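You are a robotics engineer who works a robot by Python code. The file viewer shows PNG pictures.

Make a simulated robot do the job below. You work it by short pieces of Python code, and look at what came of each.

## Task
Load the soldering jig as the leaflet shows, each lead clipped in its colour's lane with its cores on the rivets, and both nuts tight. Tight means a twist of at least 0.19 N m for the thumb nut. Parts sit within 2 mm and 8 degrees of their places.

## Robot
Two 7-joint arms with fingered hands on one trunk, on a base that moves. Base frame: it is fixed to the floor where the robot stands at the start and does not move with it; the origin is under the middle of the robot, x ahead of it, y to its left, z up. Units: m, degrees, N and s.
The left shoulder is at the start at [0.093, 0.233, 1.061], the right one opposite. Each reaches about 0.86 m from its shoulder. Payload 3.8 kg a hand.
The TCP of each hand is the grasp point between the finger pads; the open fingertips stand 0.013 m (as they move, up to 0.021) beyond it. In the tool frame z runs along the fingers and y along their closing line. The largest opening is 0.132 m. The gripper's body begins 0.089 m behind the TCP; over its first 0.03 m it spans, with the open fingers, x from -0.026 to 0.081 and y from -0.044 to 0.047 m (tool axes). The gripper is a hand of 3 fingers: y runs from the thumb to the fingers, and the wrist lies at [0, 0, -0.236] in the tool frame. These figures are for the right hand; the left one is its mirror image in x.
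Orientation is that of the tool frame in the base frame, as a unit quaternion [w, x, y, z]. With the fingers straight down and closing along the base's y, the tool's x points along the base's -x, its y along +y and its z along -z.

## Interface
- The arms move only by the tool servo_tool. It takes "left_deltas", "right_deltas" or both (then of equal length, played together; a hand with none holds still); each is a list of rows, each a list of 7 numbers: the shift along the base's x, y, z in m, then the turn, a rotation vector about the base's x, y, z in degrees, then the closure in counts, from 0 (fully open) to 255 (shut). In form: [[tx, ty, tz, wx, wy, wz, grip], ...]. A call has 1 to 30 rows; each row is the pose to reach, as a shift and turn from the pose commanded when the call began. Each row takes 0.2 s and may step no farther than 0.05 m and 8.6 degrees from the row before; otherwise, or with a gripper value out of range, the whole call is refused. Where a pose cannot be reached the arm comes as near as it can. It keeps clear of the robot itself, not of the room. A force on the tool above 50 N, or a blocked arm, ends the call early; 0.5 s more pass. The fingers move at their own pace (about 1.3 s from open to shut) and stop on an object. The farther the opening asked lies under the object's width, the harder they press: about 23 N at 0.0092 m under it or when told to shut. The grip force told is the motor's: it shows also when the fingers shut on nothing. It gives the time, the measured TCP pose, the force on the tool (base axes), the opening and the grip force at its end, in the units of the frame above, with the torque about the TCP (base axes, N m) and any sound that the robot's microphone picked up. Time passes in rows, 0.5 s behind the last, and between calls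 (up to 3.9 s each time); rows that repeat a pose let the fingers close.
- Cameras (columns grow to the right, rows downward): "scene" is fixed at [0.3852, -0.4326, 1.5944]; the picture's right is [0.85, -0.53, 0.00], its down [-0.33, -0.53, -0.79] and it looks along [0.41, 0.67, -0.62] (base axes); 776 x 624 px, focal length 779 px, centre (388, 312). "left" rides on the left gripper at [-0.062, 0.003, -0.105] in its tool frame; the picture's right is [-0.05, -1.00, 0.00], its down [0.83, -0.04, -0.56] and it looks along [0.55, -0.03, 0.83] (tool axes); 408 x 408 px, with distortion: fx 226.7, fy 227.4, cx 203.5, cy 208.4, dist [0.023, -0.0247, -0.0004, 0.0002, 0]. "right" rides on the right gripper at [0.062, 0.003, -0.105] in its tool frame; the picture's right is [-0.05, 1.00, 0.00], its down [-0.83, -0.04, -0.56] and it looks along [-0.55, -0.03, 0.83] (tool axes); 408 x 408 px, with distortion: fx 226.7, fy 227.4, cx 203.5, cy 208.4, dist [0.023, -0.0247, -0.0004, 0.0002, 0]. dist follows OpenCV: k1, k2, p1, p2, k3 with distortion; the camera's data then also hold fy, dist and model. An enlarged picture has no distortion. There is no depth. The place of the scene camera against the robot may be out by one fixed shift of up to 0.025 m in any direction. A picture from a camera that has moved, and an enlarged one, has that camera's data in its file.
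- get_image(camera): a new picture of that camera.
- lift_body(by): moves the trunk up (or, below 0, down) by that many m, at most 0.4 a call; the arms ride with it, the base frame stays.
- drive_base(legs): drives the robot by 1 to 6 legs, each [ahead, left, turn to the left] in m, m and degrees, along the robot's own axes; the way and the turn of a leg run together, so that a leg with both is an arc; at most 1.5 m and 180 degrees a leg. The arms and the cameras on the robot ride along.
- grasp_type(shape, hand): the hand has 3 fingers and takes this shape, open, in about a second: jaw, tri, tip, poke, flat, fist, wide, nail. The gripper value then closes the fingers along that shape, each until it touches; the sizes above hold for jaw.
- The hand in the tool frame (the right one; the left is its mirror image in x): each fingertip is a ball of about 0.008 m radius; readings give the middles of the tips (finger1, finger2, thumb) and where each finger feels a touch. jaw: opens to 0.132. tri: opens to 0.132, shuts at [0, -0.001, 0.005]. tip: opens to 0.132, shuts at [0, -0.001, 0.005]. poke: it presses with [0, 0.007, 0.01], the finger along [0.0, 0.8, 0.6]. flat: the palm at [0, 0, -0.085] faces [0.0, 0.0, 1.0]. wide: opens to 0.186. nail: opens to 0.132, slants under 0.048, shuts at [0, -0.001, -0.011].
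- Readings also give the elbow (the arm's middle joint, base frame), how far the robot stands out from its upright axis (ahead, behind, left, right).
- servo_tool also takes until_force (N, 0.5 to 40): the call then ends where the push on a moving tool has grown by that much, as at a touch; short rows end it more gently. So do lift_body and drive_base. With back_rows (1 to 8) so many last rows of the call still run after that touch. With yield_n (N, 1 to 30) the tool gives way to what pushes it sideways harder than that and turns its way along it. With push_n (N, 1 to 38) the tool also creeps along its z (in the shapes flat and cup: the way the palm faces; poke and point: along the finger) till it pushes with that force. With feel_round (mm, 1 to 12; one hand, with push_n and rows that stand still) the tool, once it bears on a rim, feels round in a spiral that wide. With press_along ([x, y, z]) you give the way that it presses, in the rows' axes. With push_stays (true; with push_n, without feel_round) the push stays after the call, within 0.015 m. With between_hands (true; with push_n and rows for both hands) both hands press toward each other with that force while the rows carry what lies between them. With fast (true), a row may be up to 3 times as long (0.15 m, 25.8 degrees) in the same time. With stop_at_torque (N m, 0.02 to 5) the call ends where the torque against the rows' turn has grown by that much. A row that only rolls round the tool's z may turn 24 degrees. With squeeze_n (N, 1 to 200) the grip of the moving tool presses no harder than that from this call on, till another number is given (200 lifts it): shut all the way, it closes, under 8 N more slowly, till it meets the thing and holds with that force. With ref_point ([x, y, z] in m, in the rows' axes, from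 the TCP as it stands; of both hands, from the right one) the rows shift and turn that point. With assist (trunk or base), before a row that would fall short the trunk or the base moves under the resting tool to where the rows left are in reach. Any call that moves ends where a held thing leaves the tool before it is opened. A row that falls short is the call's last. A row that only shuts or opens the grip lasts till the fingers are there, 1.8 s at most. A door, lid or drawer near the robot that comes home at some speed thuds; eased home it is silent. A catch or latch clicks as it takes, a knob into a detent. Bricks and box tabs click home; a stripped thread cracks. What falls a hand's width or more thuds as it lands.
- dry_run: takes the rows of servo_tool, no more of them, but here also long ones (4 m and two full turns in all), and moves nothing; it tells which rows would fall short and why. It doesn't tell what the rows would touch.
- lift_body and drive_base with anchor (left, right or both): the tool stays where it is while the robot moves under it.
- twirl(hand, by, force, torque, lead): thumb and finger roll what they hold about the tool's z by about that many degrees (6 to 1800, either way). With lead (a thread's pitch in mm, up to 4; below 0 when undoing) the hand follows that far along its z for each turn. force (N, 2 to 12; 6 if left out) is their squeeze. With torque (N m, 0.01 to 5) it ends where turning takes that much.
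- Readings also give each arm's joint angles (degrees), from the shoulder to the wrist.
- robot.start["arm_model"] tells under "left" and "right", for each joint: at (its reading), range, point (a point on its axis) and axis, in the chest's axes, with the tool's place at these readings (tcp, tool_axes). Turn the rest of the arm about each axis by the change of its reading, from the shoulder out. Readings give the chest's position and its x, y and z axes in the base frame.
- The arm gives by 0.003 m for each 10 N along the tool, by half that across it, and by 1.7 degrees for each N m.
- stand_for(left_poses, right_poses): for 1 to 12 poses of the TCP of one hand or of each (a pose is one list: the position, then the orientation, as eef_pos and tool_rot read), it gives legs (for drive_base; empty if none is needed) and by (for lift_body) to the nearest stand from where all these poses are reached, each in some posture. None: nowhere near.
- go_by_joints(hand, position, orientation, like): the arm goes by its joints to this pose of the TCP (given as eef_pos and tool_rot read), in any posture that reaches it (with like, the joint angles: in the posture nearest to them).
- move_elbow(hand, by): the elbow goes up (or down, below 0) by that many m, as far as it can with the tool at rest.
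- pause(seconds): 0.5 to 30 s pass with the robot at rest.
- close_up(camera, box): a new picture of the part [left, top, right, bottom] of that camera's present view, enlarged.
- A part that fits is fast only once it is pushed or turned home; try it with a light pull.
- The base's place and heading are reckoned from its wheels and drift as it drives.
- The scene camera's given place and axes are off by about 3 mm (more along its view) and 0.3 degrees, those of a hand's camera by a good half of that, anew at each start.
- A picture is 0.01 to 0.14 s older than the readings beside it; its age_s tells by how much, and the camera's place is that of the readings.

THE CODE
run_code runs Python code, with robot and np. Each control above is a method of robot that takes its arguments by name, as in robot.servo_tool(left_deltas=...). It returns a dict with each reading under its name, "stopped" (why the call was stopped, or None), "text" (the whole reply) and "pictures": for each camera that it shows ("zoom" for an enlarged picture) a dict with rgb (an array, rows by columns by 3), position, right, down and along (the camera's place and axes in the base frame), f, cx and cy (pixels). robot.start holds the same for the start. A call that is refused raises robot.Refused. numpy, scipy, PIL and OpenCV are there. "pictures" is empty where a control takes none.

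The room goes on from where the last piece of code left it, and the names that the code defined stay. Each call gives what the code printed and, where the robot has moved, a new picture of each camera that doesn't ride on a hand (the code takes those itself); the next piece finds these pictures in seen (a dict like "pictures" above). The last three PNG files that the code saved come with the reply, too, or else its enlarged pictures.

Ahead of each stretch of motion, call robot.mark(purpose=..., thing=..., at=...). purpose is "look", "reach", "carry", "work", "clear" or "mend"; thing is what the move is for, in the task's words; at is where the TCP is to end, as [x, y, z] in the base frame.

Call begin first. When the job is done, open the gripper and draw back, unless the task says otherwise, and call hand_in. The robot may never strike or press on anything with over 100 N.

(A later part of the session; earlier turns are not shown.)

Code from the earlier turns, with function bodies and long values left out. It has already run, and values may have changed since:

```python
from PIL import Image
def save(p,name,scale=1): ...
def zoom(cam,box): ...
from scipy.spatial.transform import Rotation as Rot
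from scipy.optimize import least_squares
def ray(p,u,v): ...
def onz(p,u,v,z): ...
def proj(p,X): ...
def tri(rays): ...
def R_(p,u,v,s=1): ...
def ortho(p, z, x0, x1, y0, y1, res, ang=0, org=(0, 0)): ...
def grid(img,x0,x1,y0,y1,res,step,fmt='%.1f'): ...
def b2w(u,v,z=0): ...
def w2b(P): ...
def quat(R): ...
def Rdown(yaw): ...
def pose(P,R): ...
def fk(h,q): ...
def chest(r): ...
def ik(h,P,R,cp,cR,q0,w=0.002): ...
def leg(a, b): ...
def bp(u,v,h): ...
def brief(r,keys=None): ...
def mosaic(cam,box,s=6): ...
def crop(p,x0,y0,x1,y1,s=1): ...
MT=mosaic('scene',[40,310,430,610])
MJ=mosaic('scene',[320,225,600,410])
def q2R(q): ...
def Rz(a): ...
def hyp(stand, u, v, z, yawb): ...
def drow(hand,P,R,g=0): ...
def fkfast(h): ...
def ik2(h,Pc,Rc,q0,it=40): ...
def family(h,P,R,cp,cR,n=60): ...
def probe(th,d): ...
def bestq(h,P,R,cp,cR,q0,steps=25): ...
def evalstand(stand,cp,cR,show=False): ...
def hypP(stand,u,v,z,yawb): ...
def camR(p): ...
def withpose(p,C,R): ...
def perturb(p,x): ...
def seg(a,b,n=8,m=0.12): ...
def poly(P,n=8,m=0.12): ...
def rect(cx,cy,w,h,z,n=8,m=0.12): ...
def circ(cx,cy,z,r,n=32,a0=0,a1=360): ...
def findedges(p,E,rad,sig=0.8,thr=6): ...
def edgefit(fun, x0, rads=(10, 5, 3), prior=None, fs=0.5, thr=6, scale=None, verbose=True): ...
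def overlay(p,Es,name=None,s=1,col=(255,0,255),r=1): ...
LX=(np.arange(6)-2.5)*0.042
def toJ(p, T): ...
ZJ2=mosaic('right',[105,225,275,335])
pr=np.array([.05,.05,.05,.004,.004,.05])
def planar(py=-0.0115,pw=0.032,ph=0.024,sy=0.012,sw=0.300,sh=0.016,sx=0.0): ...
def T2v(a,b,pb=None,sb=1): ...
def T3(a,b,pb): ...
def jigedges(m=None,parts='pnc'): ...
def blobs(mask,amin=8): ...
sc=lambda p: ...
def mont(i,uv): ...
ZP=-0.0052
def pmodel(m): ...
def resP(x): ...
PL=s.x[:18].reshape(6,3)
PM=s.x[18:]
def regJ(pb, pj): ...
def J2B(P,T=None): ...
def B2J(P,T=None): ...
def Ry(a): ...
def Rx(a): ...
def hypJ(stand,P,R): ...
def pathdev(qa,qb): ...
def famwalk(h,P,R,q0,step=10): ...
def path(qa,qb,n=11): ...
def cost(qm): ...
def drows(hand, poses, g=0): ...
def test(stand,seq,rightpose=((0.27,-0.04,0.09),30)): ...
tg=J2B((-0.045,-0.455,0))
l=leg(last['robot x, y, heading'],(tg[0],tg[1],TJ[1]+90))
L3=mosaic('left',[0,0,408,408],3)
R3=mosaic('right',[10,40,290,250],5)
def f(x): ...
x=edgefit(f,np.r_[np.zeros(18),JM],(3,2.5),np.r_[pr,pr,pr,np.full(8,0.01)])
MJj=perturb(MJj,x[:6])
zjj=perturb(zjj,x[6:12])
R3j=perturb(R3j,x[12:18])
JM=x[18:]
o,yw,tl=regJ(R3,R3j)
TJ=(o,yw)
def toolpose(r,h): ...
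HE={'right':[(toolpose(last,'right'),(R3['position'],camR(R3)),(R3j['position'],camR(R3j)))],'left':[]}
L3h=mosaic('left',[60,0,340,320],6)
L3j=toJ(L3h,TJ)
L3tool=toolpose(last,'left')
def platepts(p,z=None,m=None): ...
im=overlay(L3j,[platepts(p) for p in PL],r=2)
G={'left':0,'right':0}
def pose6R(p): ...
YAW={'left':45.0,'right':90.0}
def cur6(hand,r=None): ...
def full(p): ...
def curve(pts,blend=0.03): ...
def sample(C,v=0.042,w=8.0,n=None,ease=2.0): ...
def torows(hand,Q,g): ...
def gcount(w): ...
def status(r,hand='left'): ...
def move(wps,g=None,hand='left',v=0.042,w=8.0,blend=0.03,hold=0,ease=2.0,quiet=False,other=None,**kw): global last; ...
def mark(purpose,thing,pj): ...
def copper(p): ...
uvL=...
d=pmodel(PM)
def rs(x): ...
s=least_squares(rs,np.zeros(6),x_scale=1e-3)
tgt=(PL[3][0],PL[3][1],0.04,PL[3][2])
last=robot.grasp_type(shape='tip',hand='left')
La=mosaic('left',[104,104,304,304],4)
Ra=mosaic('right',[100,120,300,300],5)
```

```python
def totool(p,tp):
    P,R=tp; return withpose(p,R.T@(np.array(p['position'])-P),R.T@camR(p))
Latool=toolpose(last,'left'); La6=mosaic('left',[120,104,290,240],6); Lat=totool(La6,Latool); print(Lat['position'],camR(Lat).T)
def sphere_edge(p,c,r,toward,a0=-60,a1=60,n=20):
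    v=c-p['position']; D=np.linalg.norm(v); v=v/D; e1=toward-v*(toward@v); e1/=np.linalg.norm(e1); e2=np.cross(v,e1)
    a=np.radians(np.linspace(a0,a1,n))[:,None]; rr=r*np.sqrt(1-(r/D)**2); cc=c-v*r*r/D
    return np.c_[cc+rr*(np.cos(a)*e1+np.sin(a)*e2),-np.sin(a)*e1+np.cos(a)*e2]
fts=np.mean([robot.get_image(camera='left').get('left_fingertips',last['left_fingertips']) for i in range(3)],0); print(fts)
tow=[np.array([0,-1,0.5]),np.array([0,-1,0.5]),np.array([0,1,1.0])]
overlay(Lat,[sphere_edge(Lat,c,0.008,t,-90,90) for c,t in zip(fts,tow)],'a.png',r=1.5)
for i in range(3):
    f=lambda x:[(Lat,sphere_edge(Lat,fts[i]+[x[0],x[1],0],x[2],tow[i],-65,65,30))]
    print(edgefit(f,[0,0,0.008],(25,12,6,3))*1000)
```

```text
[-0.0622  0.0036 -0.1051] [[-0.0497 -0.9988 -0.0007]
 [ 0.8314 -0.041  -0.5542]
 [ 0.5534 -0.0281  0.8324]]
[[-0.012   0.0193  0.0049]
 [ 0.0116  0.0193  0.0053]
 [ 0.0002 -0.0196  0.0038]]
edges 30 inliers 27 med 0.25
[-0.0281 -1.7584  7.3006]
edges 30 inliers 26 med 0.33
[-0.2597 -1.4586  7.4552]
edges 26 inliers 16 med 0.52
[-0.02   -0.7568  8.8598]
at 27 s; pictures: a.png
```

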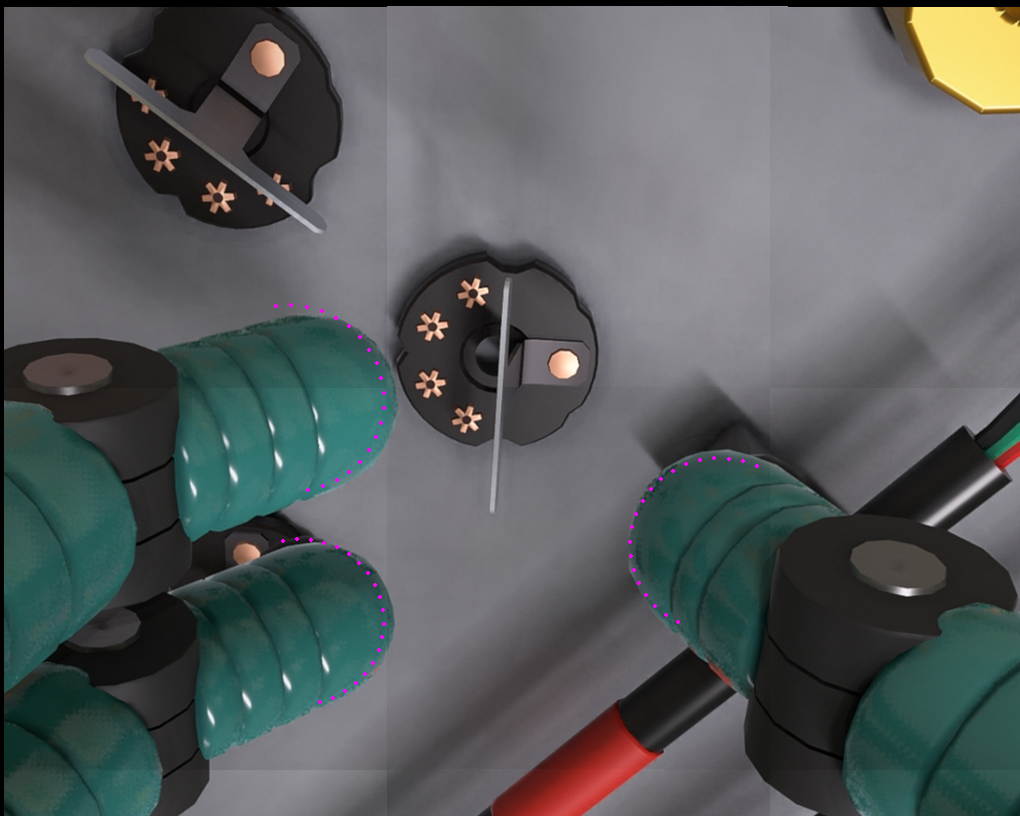

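```python
Rb=mosaic('right',[100,150,300,310],6); Rbj=toJ(Rb,TJ)
x=edgefit(lambda x:[(perturb(Rbj,x),planar())],np.zeros(6),(20,12,6),pr); Rbj=perturb(Rbj,x)
def sideedges():
    E=[planar()]
    for x in LX: E+=[circ(x,JM[0],JM[1],JM[3],16),circ(x,JM[0],JM[1],JM[2],8,50,130),circ(x,JM[0],JM[1],JM[2],8,230,310)]
    E.append(rect(0.139,JM[6],0.026,0.02,JM[7],5)[:5]); E.append(seg((0.16,-0.14,-0.0003),(0.16,0.05,-0.0003),0))
    return np.vstack(E)
x=edgefit(lambda x:[(perturb(Rbj,x),sideedges())],np.zeros(6),(5,3,2.5),pr); Rbj=perturb(Rbj,x)
print(regJ(Rb,Rbj)); HE['right'].append((toolpose(last,'right'),(Rb['position'],camR(Rb)),(Rbj['position'],camR(Rbj))))
def tipsJ(r=None):
    r=r or last; P,R=toolpose(r,'left'); return np.array([B2J(P+R@np.array(f)) for f in r['left_fingertips']])
c=crop(Rbj,120,640,520,900,3.5)
overlay(c,[platepts(p)[5:] for p in PL]+[sphere_edge(c,t,0.008,np.array([0,0,-1.]),-70,70,9) for t in tipsJ()],'a.png',r=1.5)
def findblob(p,X,rad=0.0024):
    uv=proj(p,X); R_px=rad*p['f']/((X-p['position'])@p['along']); H,W=p['rgb'].shape[:2]
    for it in range(4):
        u0,v0=int(uv[0]-R_px-2),int(uv[1]-R_px-2); n=int(2*R_px+5)
        if u0<0 or v0<0 or u0+n>W or v0+n>H: return None
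        w=p['rgb'][v0:v0+n,u0:u0+n].astype(float); yy,xx=np.mgrid[v0:v0+n,u0:u0+n]
        m=(w[...,0]-w[...,2]>22)&(w[...,0]>w[...,1])&(np.hypot(xx-uv[0],yy-uv[1])<R_px)|((w[...,0]>200)&(w[...,0]-w[...,2]>8)&(np.hypot(xx-uv[0],yy-uv[1])<R_px))
        if m.sum()<0.08*R_px**2: return None
        uv=np.array([xx[m].mean(),yy[m].mean()])
    return uv,m.sum()/R_px**2
def fitplate(p,guess,keys=('s1','s2','s3','s4','b'),z=None,free=(0,1,3)):
    # returns x,y,z,yaw,tx,ty of the plate
    d=pmodel(PM); x0=np.array([guess[0],guess[1],ZP if z is None else z,guess[2],0,0]) if len(guess)==3 else np.array(guess,float)
    W=lambda x,k: x[:3]+Rot.from_rotvec([x[4],x[5],0],degrees=True).as_matrix()@Rz(x[3])@d[k]
    for it in range(2):
        ob={k:findblob(p,W(x0,k),0.0034 if it==0 else 0.0026) for k in keys}; ob={k:v[0] for k,v in ob.items() if v is not None}
        def rs(y):
            x=x0.copy(); x[list(free)]=y; return np.concatenate([proj(p,W(x,k))-uv for k,uv in ob.items()])
        s=least_squares(rs,x0[list(free)],x_scale=np.array([1e-3,1e-3,1e-3,5,5,5])[list(free)],loss='soft_l1'); x0[list(free)]=s.x
    return x0,len(ob),round(float(np.sqrt(np.mean(s.fun**2))),2)
Laj=toJ(La6,TJ); L3j=toJ(L3h,TJ)
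for nm,p in (('L3',L3j),('La',Laj)):
    g=PL[3]+[-0.001,0.001,0]
    print(nm,fitplate(p,g),fitplate(p,g,free=(0,1,2,3)))
```

```text
edges 174 inliers 174 med 0.1
edges 350 inliers 343 med 0.12
(array([1.0381, 0.3187, 0.8355]), np.float64(15.333389624080102), array([ 0.2291, -0.0953, -0.    ]))
L3 (array([-0.346 ,  0.1229, -0.0052, 44.9129,  0.    ,  0.    ]), 5, 0.26) (array([-0.3463,  0.1227, -0.0065, 44.9108,  0.    ,  0.    ]), 5, 0.17)
La (array([-0.3454,  0.1225, -0.0052, 44.8889,  0.    ,  0.    ]), 5, 0.78) (array([-0.3461,  0.1218, -0.0075, 44.8628,  0.    ,  0.    ]), 5, 0.29)
at 27 s; pictures: a.png
```

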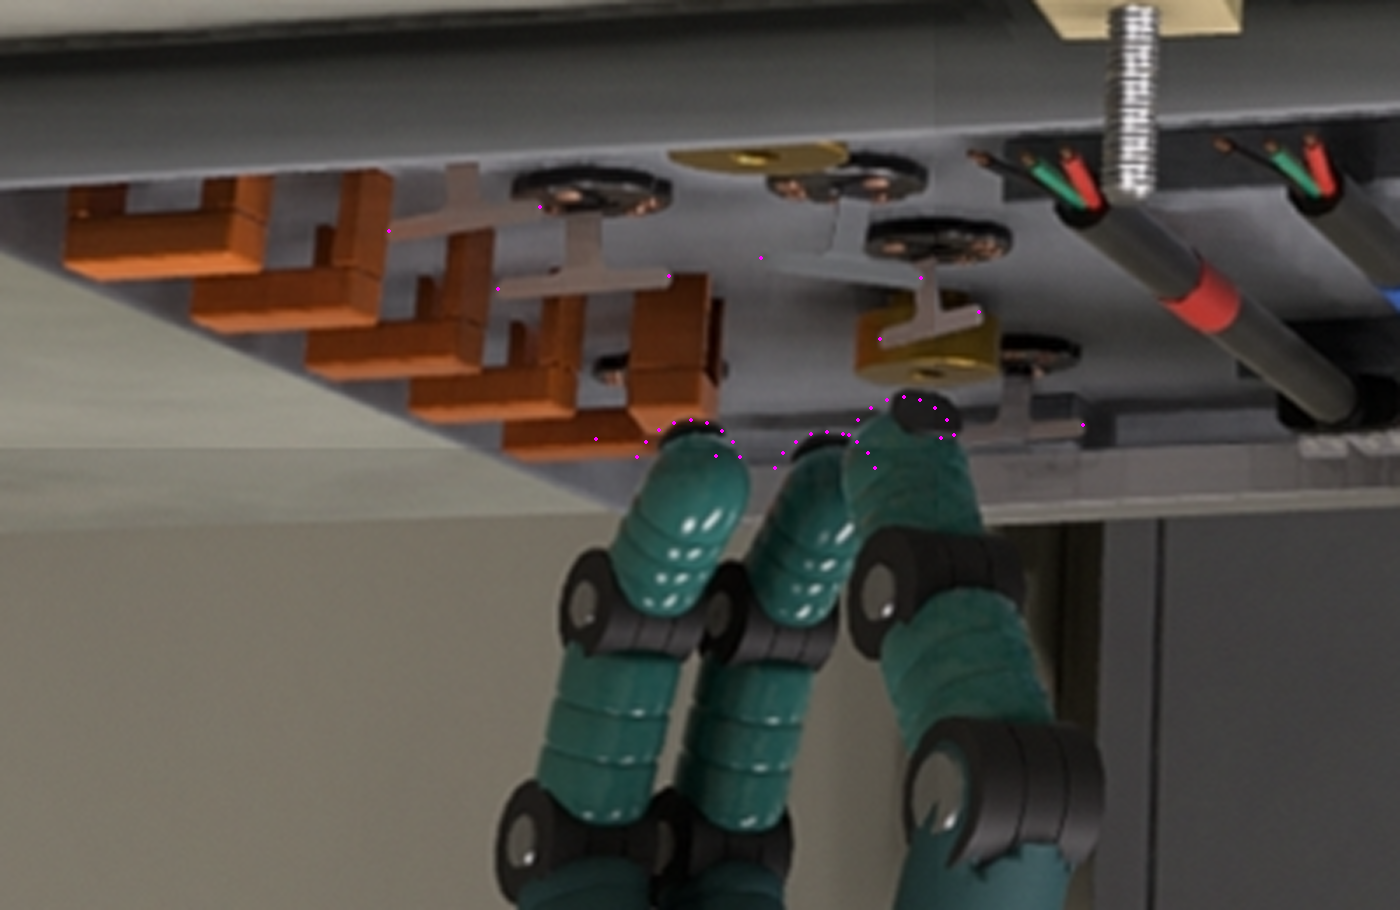

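```python
VIEWS=[('tray',L3tool,L3h),('tray',Latool,La6)]
tgt=(-0.3451,0.1224,0.0114,45.1)
mark('reach','first plate',tgt)
move([tgt],gcount(0.012),v=0.012)
Lb=mosaic('left',[150,140,260,240],6); VIEWS.append(('tray',toolpose(last,'left'),Lb))
Rc=withpose(mosaic('right',[140,262,190,300],6),Rbj['position'],camR(Rbj))
c=crop(Rc,0,0,300,228,3)
im1=overlay(c,[platepts(p)[5:] for p in PL]+[tipsJ()],r=1.5); im2=Image.fromarray(Lb['rgb'])
im=Image.new('RGB',(1560,684)); im.paste(im1,(0,0)); im.paste(im2,(900,0)); im.save('a.png'); print(tipsJ())
```

```text
left [-344.7  123.2   10.3   45.2    0.    -0. ] w=0.0111 grip=0.0 F=[0.4, -0.1, -0.1] M=[0.01, 0.04, -0.01] q=[102  73 -64  88  92 -93  84] {"left joints allow a turn about the tool's z of": [250.0, -80.0]}
[[-0.3457  0.1405  0.0054]
 [-0.3624  0.1238  0.0049]
 [-0.334   0.1123  0.0062]]
at 29 s; pictures: scene, a.png
```

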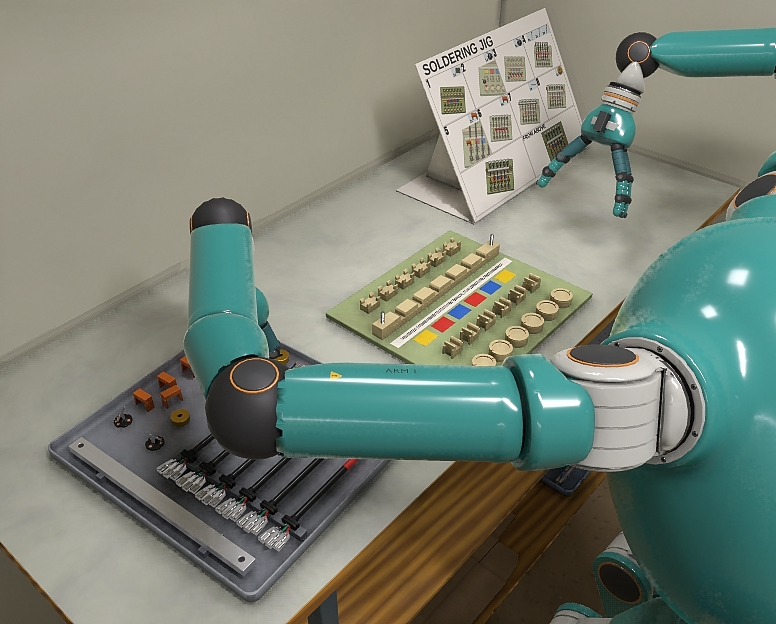

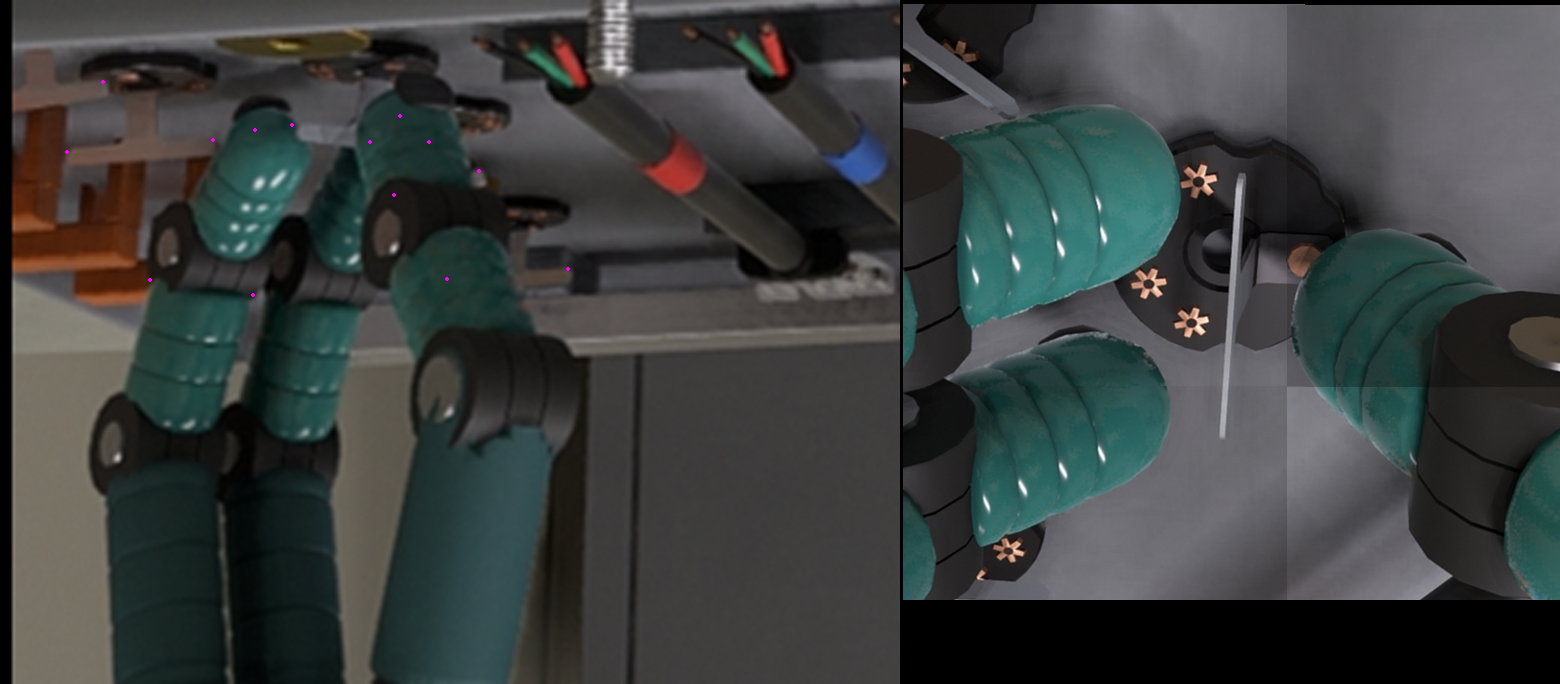

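```python
def grip(tgt,force,g=255,n=2,hand='left',quiet=False,**kw):
    global last
    rows=torows(hand,[full(tgt)]*(n+2),[G[hand]]*n+[g]*2)
    last=robot.servo_tool(**{hand+'_deltas':rows},squeeze_n=force,**kw); G[hand]=g
    if not quiet: status(last,hand)
grip(tgt,8)
print(last['left_fingertips'])
Lc=mosaic('left',[160,150,250,225],6); tpc=toolpose(last,'left')
mark('carry','first plate',(-0.105,-0.1168,0.045))
move([(tgt[0],tgt[1],0.045,tgt[3])],v=0.015)
Ld=mosaic('left',[160,150,250,225],6); tpd=toolpose(last,'left')
def rview(box):
    z=mosaic('right',box,6); return z
Rc=mosaic('right',[140,262,190,310],6)
im=Image.new('RGB',(1700,870)); im.paste(Image.fromarray(Lc['rgb']),(0,0)); im.paste(Image.fromarray(Ld['rgb']),(0,420)); im.paste(Image.fromarray(crop(Rc,0,0,300,288,3)['rgb'][::-1,::-1]),(560,0)); im.crop((0,0,1460,870)).save('a.png')
```

```text
left [-345.2  120.6   11.8   45.2    0.    -0. ] w=0.0001 grip=4.8 F=[-0.4, 0.8, 1.0] M=[0.0, -0.06, 0.0] q=[102  73 -64  89  92 -93  85] {'left_mean force': [-0.15, -0.13, 0.39], 'left_touch': [[-0.0122, 0.0008, 0.0068], [0.0122, 0.001, 0.0063], [0.0003, -0.0018, 0.0065]], 'right_mean force': [-0.01, -0.22, 0.08], "left joints allow a turn about the tool's z of": [250.0, -80.0]}
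[[-0.0122, 0.0064, 0.0049], [0.0112, 0.0072, 0.006], [0.0007, -0.0083, 0.0034]]
left [-345.9  124.    45.3   44.7    0.3   -0.4] w=0.0001 grip=8.5 F=[-0.5, 0.2, 0.4] M=[-0.03, 0.01, 0.07] q=[104  73 -62  88  94 -97  84] {"left joints allow a turn about the tool's z of": [250.0, -90.0]}
at 32 s; pictures: scene, a.png
```

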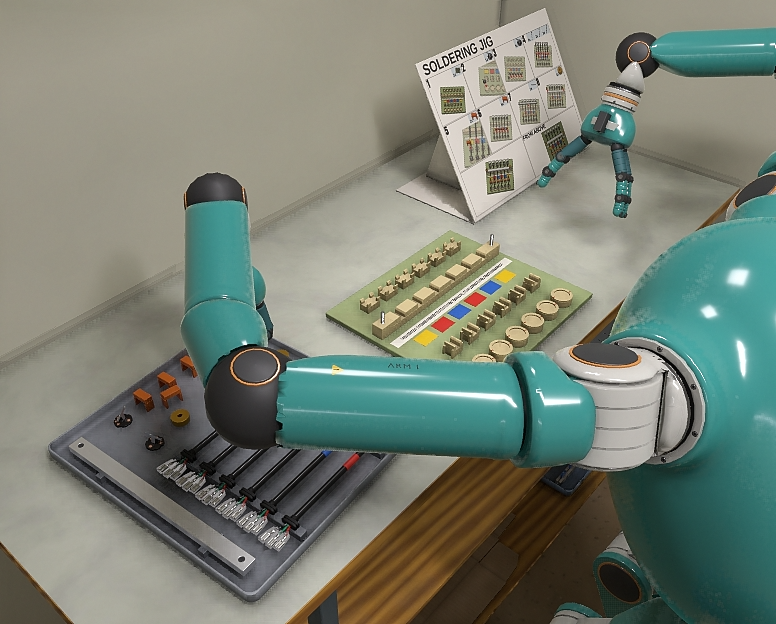

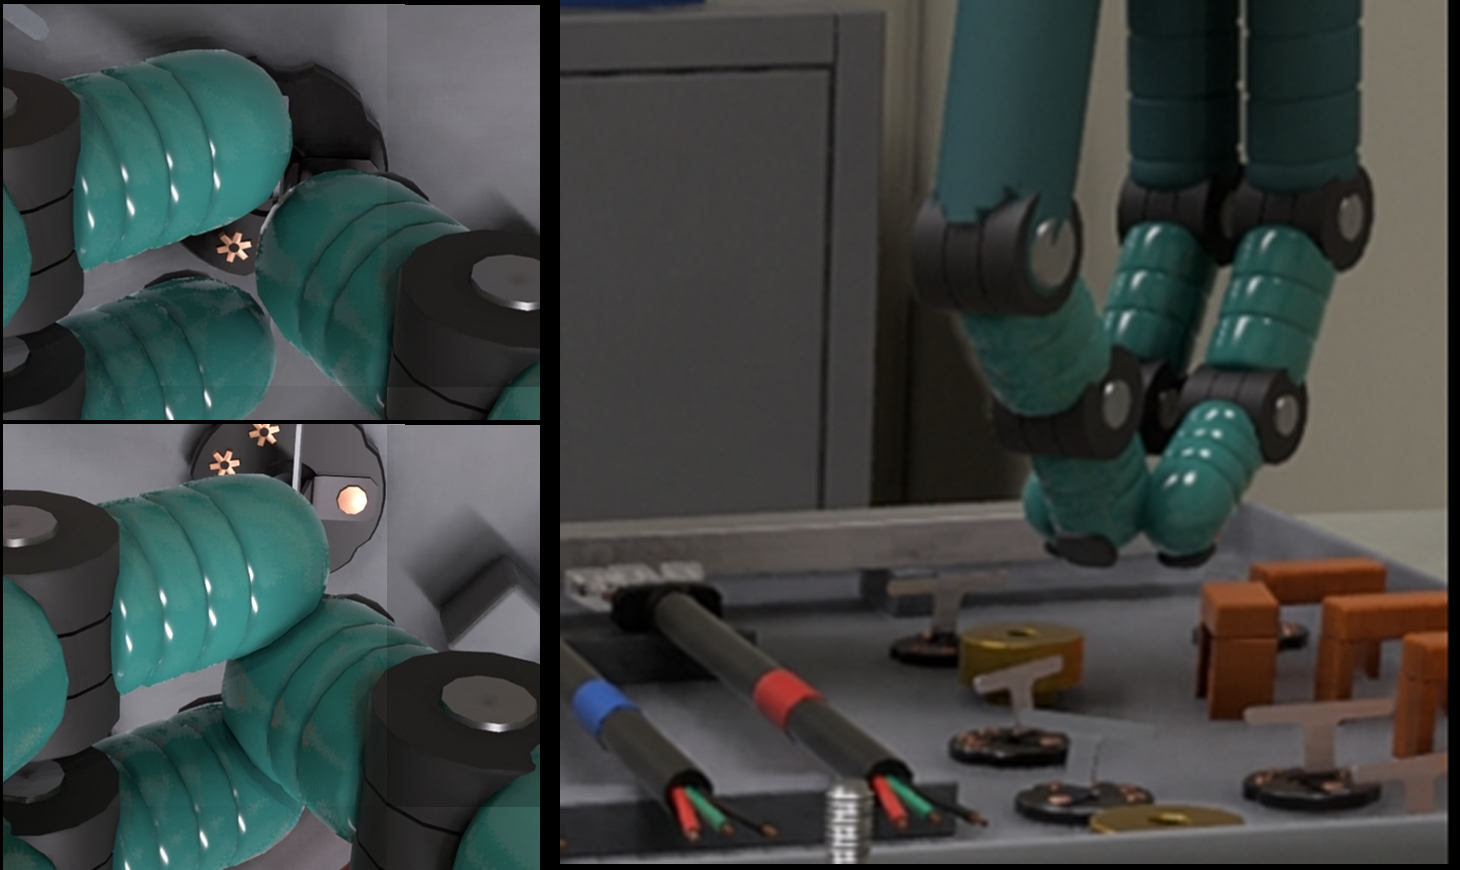

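```python
Le=mosaic('left',[60,0,340,240],6); tpe=toolpose(last,'left'); VIEWS.append(('tray',tpe,Le))
for p,tp in [(L3h,L3tool),(La6,Latool),(Lb,VIEWS[2][1]),(Lc,tpc),(Ld,tpd)]:
    t=totool(p,tp); print(t['position']*1000,np.round(Rot.from_matrix(camR(t)@camR(Lat).T).as_rotvec(degrees=True),2))
for nm,p,ks in (('L3',L3h,[3,4,5]),('La',La6,[3,4]),('Lb',Lb,[3]),('Le',Le,[3,4,5])):
    pj=toJ(p,TJ)
    for i in ks:
        keys={3:('s1','s2','s3','s4','b'),4:('s2','s3','b'),5:('s1','s2','s3','s4','b')}[i]
        if nm=='Lb': keys=('s1','s3','s4')
        if nm=='Le' and i==3: keys=('s1','s2','b')
        try:
            x,n,e=fitplate(pj,PL[i]+[-0.001,0.001,0],keys,z=-0.007); x2,n,e2=fitplate(pj,x,keys,free=(0,1,2,3))
            print(nm,i+1,np.round(x[:4]*[1000,1000,1000,1],1),n,e,'| free z',np.round(x2[:4]*[1000,1000,1000,1],1),e2)
        except Exception as ex: print(nm,i,ex)
def rightJ(box=[130,170,290,310],ref=None):
    global Rbj
    p=mosaic('right',box,6); pj=withpose(p,Rbj['position'],camR(Rbj))
    x=edgefit(lambda x:[(perturb(pj,x),sideedges())],np.zeros(6),(8,4,2.5),np.array([.002]*3+[.004]*3),verbose=False); return perturb(pj,x),x
Re,x=rightJ([130,170,290,320]); print(x)
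c=crop(Re,100,560,360,800,4)
overlay(c,[platepts(p)[5:] for p in PL]+[sphere_edge(c,t,0.0075,np.array([0,0,-1.]),-180,180,25) for t in tipsJ()],r=1.5).rotate(180).save('a.png')
save(crop(Le,300,300,1400,1440),'b.png')
```

```text
[ -63.6956    4.8664 -106.1054] [ 0.03  0.1  -0.31]
[ -62.1979    3.6117 -105.1039] [0. 0. 0.]
[ -61.9036    4.9062 -106.3   ] [-0.04  0.1  -0.2 ]
[ -63.4746    3.9565 -105.8   ] [-0.    0.08 -0.25]
[ -63.1066    2.4639 -104.8421] [ 0.07  0.31 -0.1 ]
L3 4 [-346.4  122.6   -7.    44.9] 5 0.18 | free z [-346.3  122.7   -6.5   44.9] 0.17
L3 5 [-349.7  162.5   -7.    99.9] 3 0.07 | free z [-349.6  162.5   -6.9   99.9] 0.07
L3 6 [-301.8  166.5   -7.   114.8] 5 0.13 | free z [-301.8  166.5   -6.8  114.8] 0.13
La 4 [-345.9  122.    -7.    44.9] 5 0.33 | free z [-346.1  121.8   -7.5   44.9] 0.29
La 5 [-349.2  161.7   -7.    99.9] 3 0.31 | free z [-349.4  161.7   -7.9   99.9] 0.07
Lb 4 [-346.5  122.9   -7.    45. ] 3 0.28 | free z [-346.2  123.1   -6.4   45. ] 0.16
Le 4 [-343.8  120.2   -7.    44.6] 3 0.37 | free z [-344.1  119.8   -8.1   44.6] 0.21
Le 5 [-348.4  161.8   -7.   100. ] 3 0.3 | free z [-348.6  161.7   -7.9  100. ] 0.12
Le 6 [-300.8  165.2   -7.   114.7] 5 0.52 | free z [-300.8  165.1   -8.2  114.7] 0.19
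[-0.0004  0.      0.0002 -0.001  -0.0013 -0.0009]
at 32 s; pictures: a.png, b.png
```

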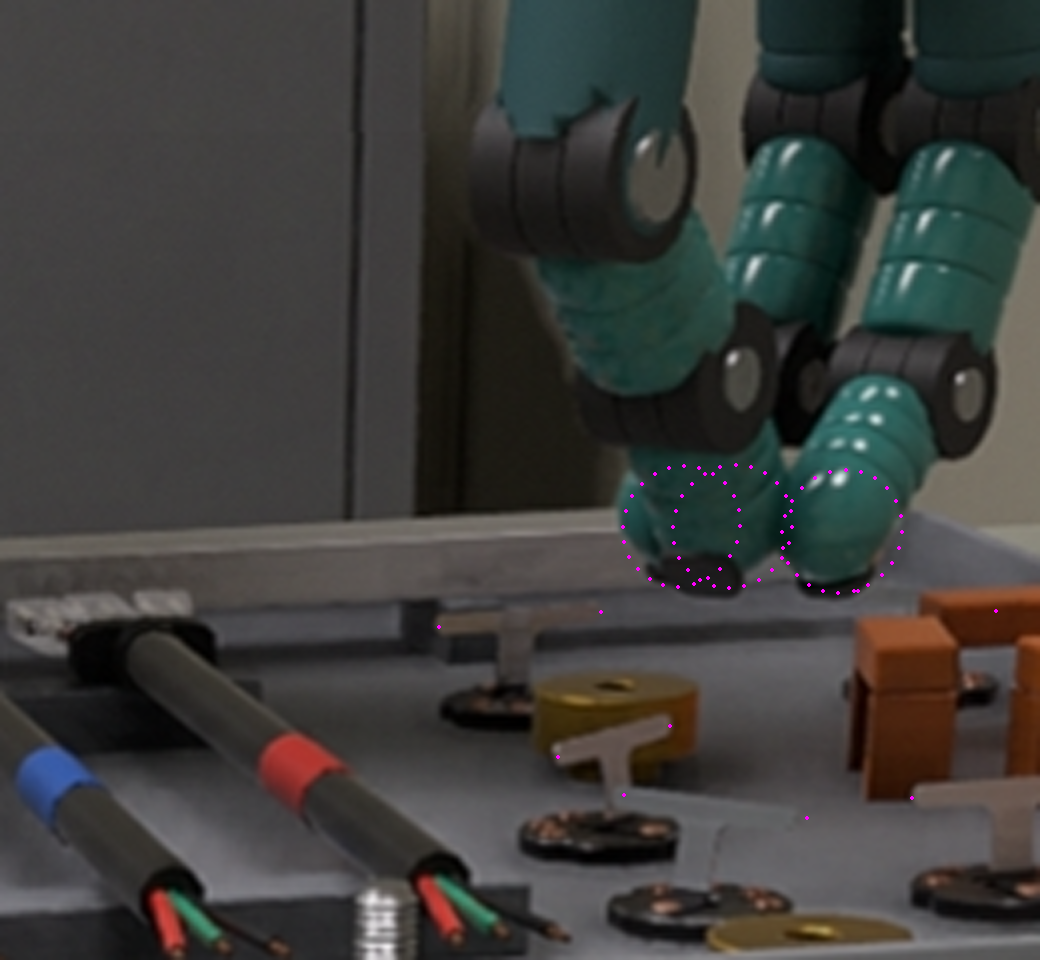

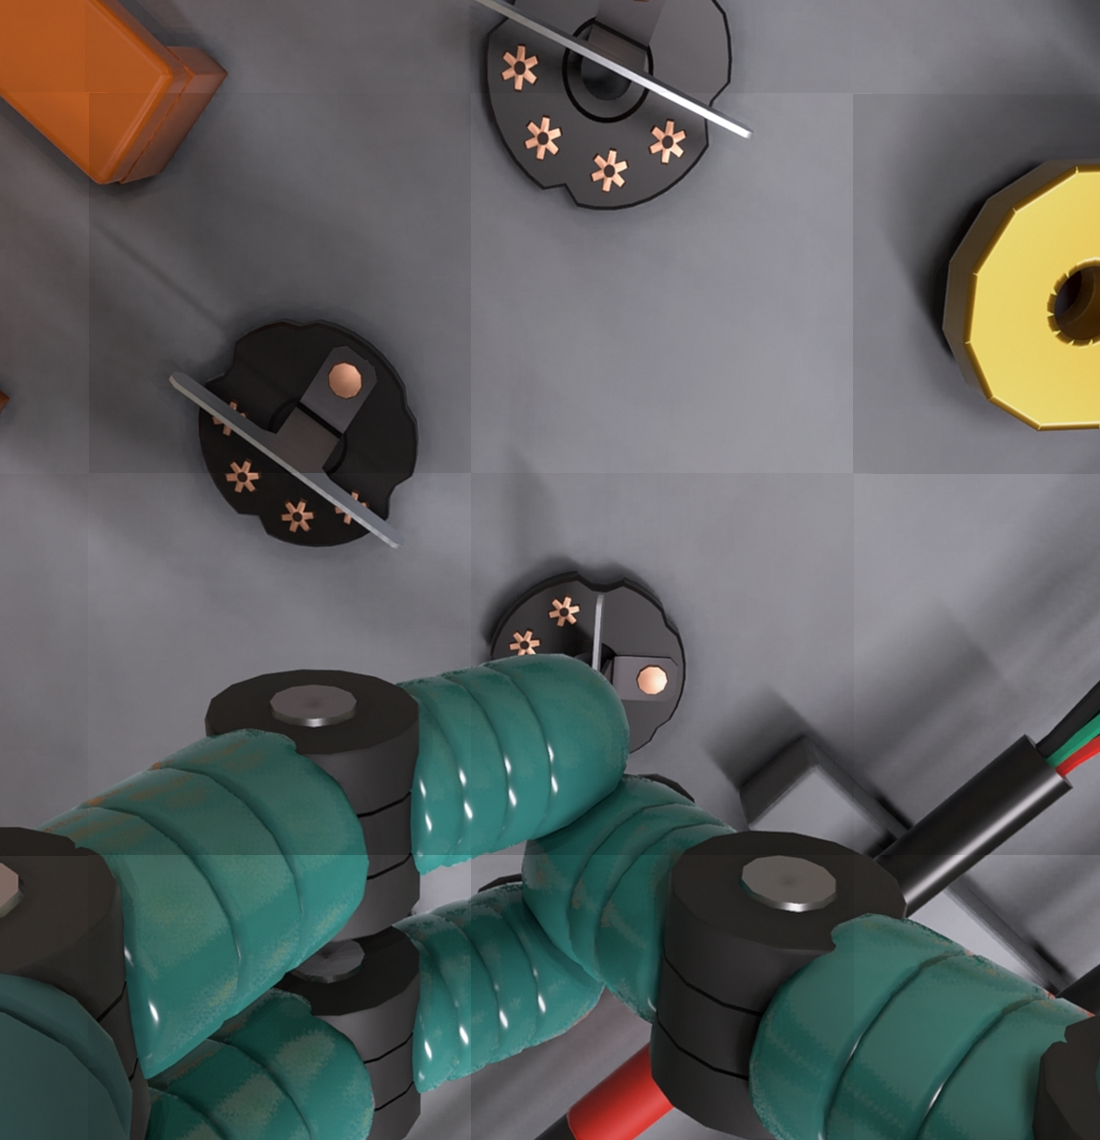

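```python
CT=np.array([-0.0625,0.0035,-0.1054])
RT=Rot.from_matrix([camR(totool(p,tp)) for p,tp in [(L3h,L3tool),(La6,Latool),(Lb,VIEWS[2][1]),(Lc,tpc),(Ld,tpd)]]).mean().as_matrix()
def to6(Pj,Rj,yref):
    z=-Rj[:,2]; ax=np.cross([0,0,1.],z); s=np.linalg.norm(ax); tv=ax/(s+1e-12)*np.degrees(np.arctan2(s,z[2]))
    Y=Rot.from_rotvec(-tv,degrees=True).as_matrix()@Rj; yw=np.degrees(np.arctan2(-Y[0,1],Y[1,1]))
    return np.r_[Pj,yref+(yw-yref+180)%360-180,tv[:2]]
def cam2tool(pj,yref):
    R=camR(pj)@RT.T; return to6(np.array(pj['position'])-R@CT,R,yref)
def reading():
    p=robot.get_image(camera='left')['pictures']['left']
    return (cur6('left')+cam2tool(toJ(p,TJ),YAW['left']))/2
EST=reading(); VAR=np.array([0.4e-3]*3+[0.09]*3)**2; LOG=[]
def atpose(p,e): R=pose6R(e); return withpose(p,e[:3]+R@CT,R@RT)
def look(box=[130,110,280,250],s=6): return atpose(mosaic('left',box,s),EST)
def rowsE(Q,g):
    g=np.broadcast_to(g,len(Q)); R0_=pose6R(EST); W=Rz(TJ[1]); out=[]; prev=np.zeros(3)
    for q,gi in zip(Q,g):
        rv=W@Rot.from_matrix(pose6R(q)@R0_.T).as_rotvec(degrees=True)
        out.append([float(v) for v in np.r_[W@(q[:3]-EST[:3]),rv]]+[int(round(gi))])
    return out
def update(target,dist,loose=False,quiet=False):
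    global EST,VAR
    YAW['left']=target[3]; rd=reading(); sr=np.array([0.4e-3]*3+[0.09]*3)**2
    V=VAR+np.r_[[1e-4+0.002*dist]*3,[0.02+0.6*dist]*3]**2
    if loose: V=V+np.r_[[0.01]*3,[2]*3]**2
    K=V/(V+sr); LOG.append((target.copy(),rd,dist)); EST=target+K*(rd-target); VAR=V*(1-K)
    if not quiet:
        r=last; ex={k:v for k,v in r.items() if (k not in robot.start and 'allow' not in k and not k.startswith('right')) or (k=='stopped' and v)}
        print('t=%.0f'%r['time_s'],np.round(EST*[1000,1000,1000,1,1,1],1),'err',np.round((rd-target)*[1000,1000,1000,1,1,1],1),'w=%.1f grip=%.1f F=%s'%(r['left_grip_width']*1000,r['left_grasp_force'],r['left_force']),np.round(r['left_joint angles']).astype(int),ex)
def run(Q,g,quiet=False,**kw):
    global last
    Q=np.array([full(q) for q in Q]); rows=rowsE(Q,g)
    dist=np.linalg.norm(Q[-1,:3]-EST[:3])+0.001*abs(Q[-1,3]-EST[3])
    last=robot.servo_tool(left_deltas=rows,**kw); G['left']=rows[-1][6]
    update(Q[-1],dist,loose=bool(last['stopped']) or any(k in kw for k in ('push_n','yield_n','until_force')) or 'fell short' in last['text'] or 'falls short' in last['text'],quiet=quiet)
    return last
def go(wps,g=None,v=0.042,w=8.0,blend=0.03,hold=0,ease=2.0,**kw):
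    Q=sample(curve([EST]+list(wps),blend),v,w,ease=ease)
    if hold: Q=np.vstack([Q]+[Q[-1:]]*hold)
    return run(Q,G['left'] if g is None else (g(Q) if callable(g) else g),**kw)
print(EST)
p=atpose(Le,EST)
fits=[fitplate(p,PL[i]+[-0.001,0.001,0],k,z=-0.0075,free=(0,1,2,3))[0] for i,k in ((4,('s2','s3','b')),(5,('s1','s2','s3','s4','b')))]
zpl=np.mean([f[2] for f in fits]); pl,n,e=fitplate(p,[-0.344,0.120,45],('s1','s2','b'),z=zpl); print(zpl,pl,n,e)
HGRIP=0.0160
tgt=np.array([pl[0],pl[1],zpl+HGRIP,pl[3]+0.3,0,0])
mark('mend','first plate',tgt)
go([tgt+[0,0,0.02,0,0,0],tgt],gcount(0.012),v=0.012)
p=look([150,140,260,240]); print(fitplate(p,pl,('s1','s3','s4'),free=(0,1,2,3))); save(p,'a.png')
```

```text
[-0.3454  0.1238  0.0451 44.648   0.2489 -0.3376]
-0.007803026222393846 [-0.3445  0.1202 -0.0078 44.6437  0.      0.    ] 3 0.22
t=34 [-343.8  120.4    8.2   45.1   -0.     0. ] err [ 1.1  0.2 -0.   0.3 -0.1  0.1] w=11.6 grip=0.0 F=[0.1, -0.2, -0.6] [100  73 -63  89  92 -93  85] {}
(array([-0.344 ,  0.1216, -0.0059, 43.1716,  0.    ,  0.    ]), 3, 0.39)
at 34 s; pictures: scene, a.png
```

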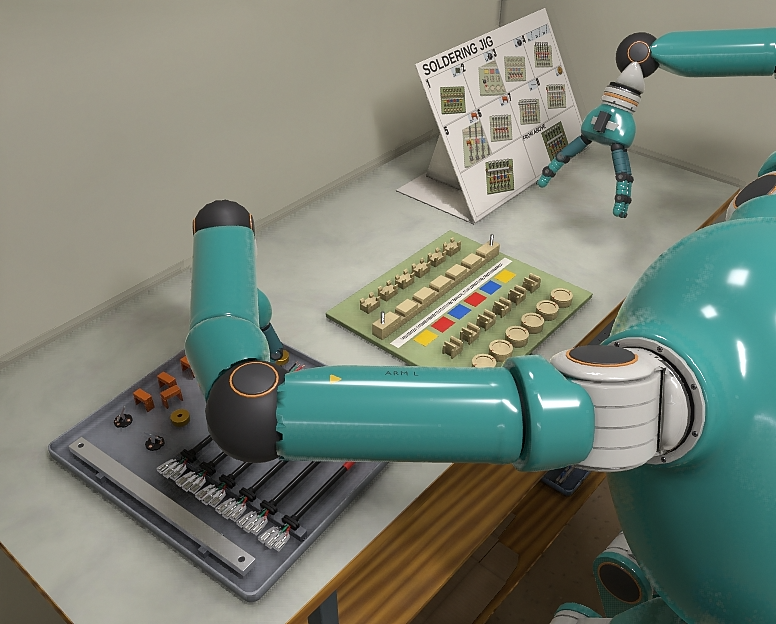

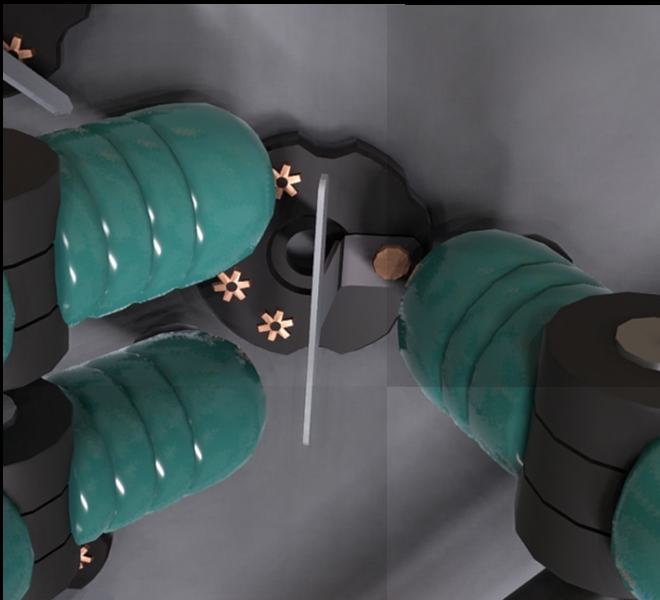

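```python
def shut(force,tgt=None,n=2,g=255,**kw):
    if tgt is None: return run([EST]*n,g,squeeze_n=force,**kw)
    return run([full(tgt)]*(n+2),[G['left']]*2+[g]*n,squeeze_n=force,**kw)
shut(8)
print(last['left_fingertips'])
p1=look([150,140,260,240]); save(p1,'a.png')
```

```text
t=35 [-343.7  120.5    8.2   45.1   -0.     0. ] err [ 0.3  0.4 -0.   0.1 -0.   0. ] w=0.3 grip=8.0 F=[0.4, 0.1, 0.6] [101  73 -63  89  92 -93  85] {'left_mean force': [-0.2, -0.28, -0.03], 'left_touch': [[-0.0111, 0.0024, 0.0035], [0.0106, 0.002, 0.0039], [0.0001, -0.0012, 0.004]]}
[[-0.0123, 0.0085, 0.0048], [0.0114, 0.0068, 0.0053], [0.0002, -0.0076, 0.0044]]
at 35 s; pictures: scene, a.png
```

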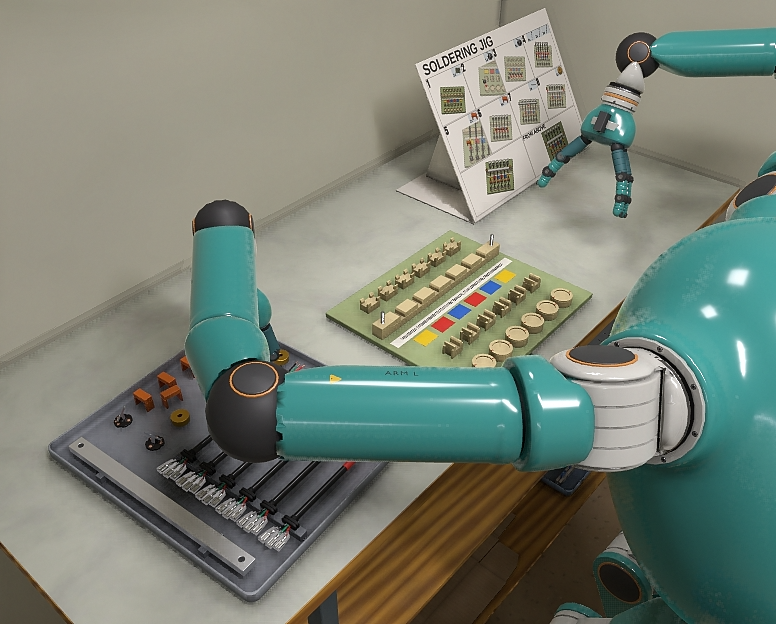

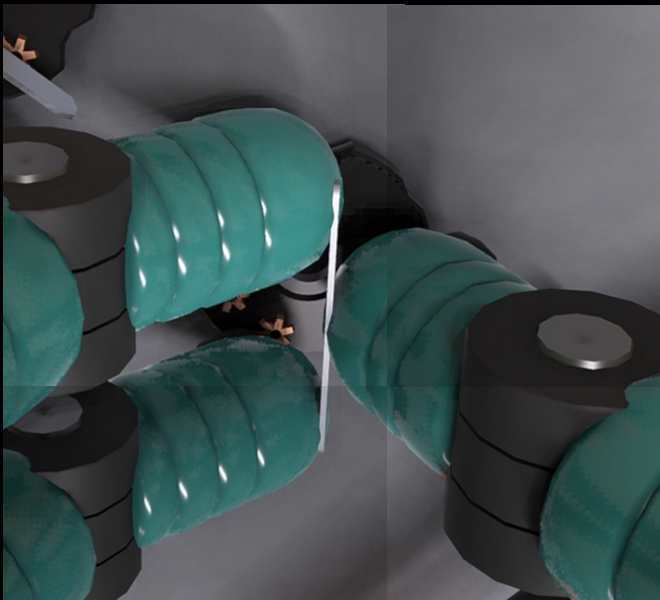

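```python
NY=JM[0]; PYAW=-21.4
hov=np.array([LX[0],NY,0.040,PYAW,0,0])
mark('carry','first plate',hov)
go([np.r_[EST[:2],0.06,EST[3]],np.r_[hov[:2],0.06,PYAW],hov],blend=0.025)
def nestedges(i,z=None):
    return np.vstack([circ(LX[i],NY,JM[1],JM[2],36),circ(LX[i],NY,JM[1],JM[3],30)])
p=look([70,60,340,300]); Lh1=p
im=overlay(p,[jigedges()],r=1.5); im.resize((im.width*3//4,im.height*3//4)).save('a.png')
Re,x=rightJ([130,170,290,320]); print(x)
uv=proj(Re,np.array([LX[0],NY,0.025])).astype(int); c=crop(Re,uv[0]-110,uv[1]-90,uv[0]+110,uv[1]+90,4)
overlay(c,[nestedges(0)],r=1).rotate(180).save('b.png')
```

```text
t=38 [-106.2 -116.7   39.4  -21.4   -0.    -0. ] err [-1.4  0.1 -0.8 -0.  -0.  -0. ] w=0.4 grip=8.1 F=[0.6, -0.2, 0.4] [113  50 -62 132  99 -97  87] {'left_touch': [[-0.0107, 0.0019, 0.005], [0.0112, 0.0016, 0.005], [0.0003, -0.0015, 0.0041]]}
[-0.0004  0.0001  0.0004 -0.0005 -0.0012 -0.0012]
at 38 s; pictures: scene, a.png, b.png
```

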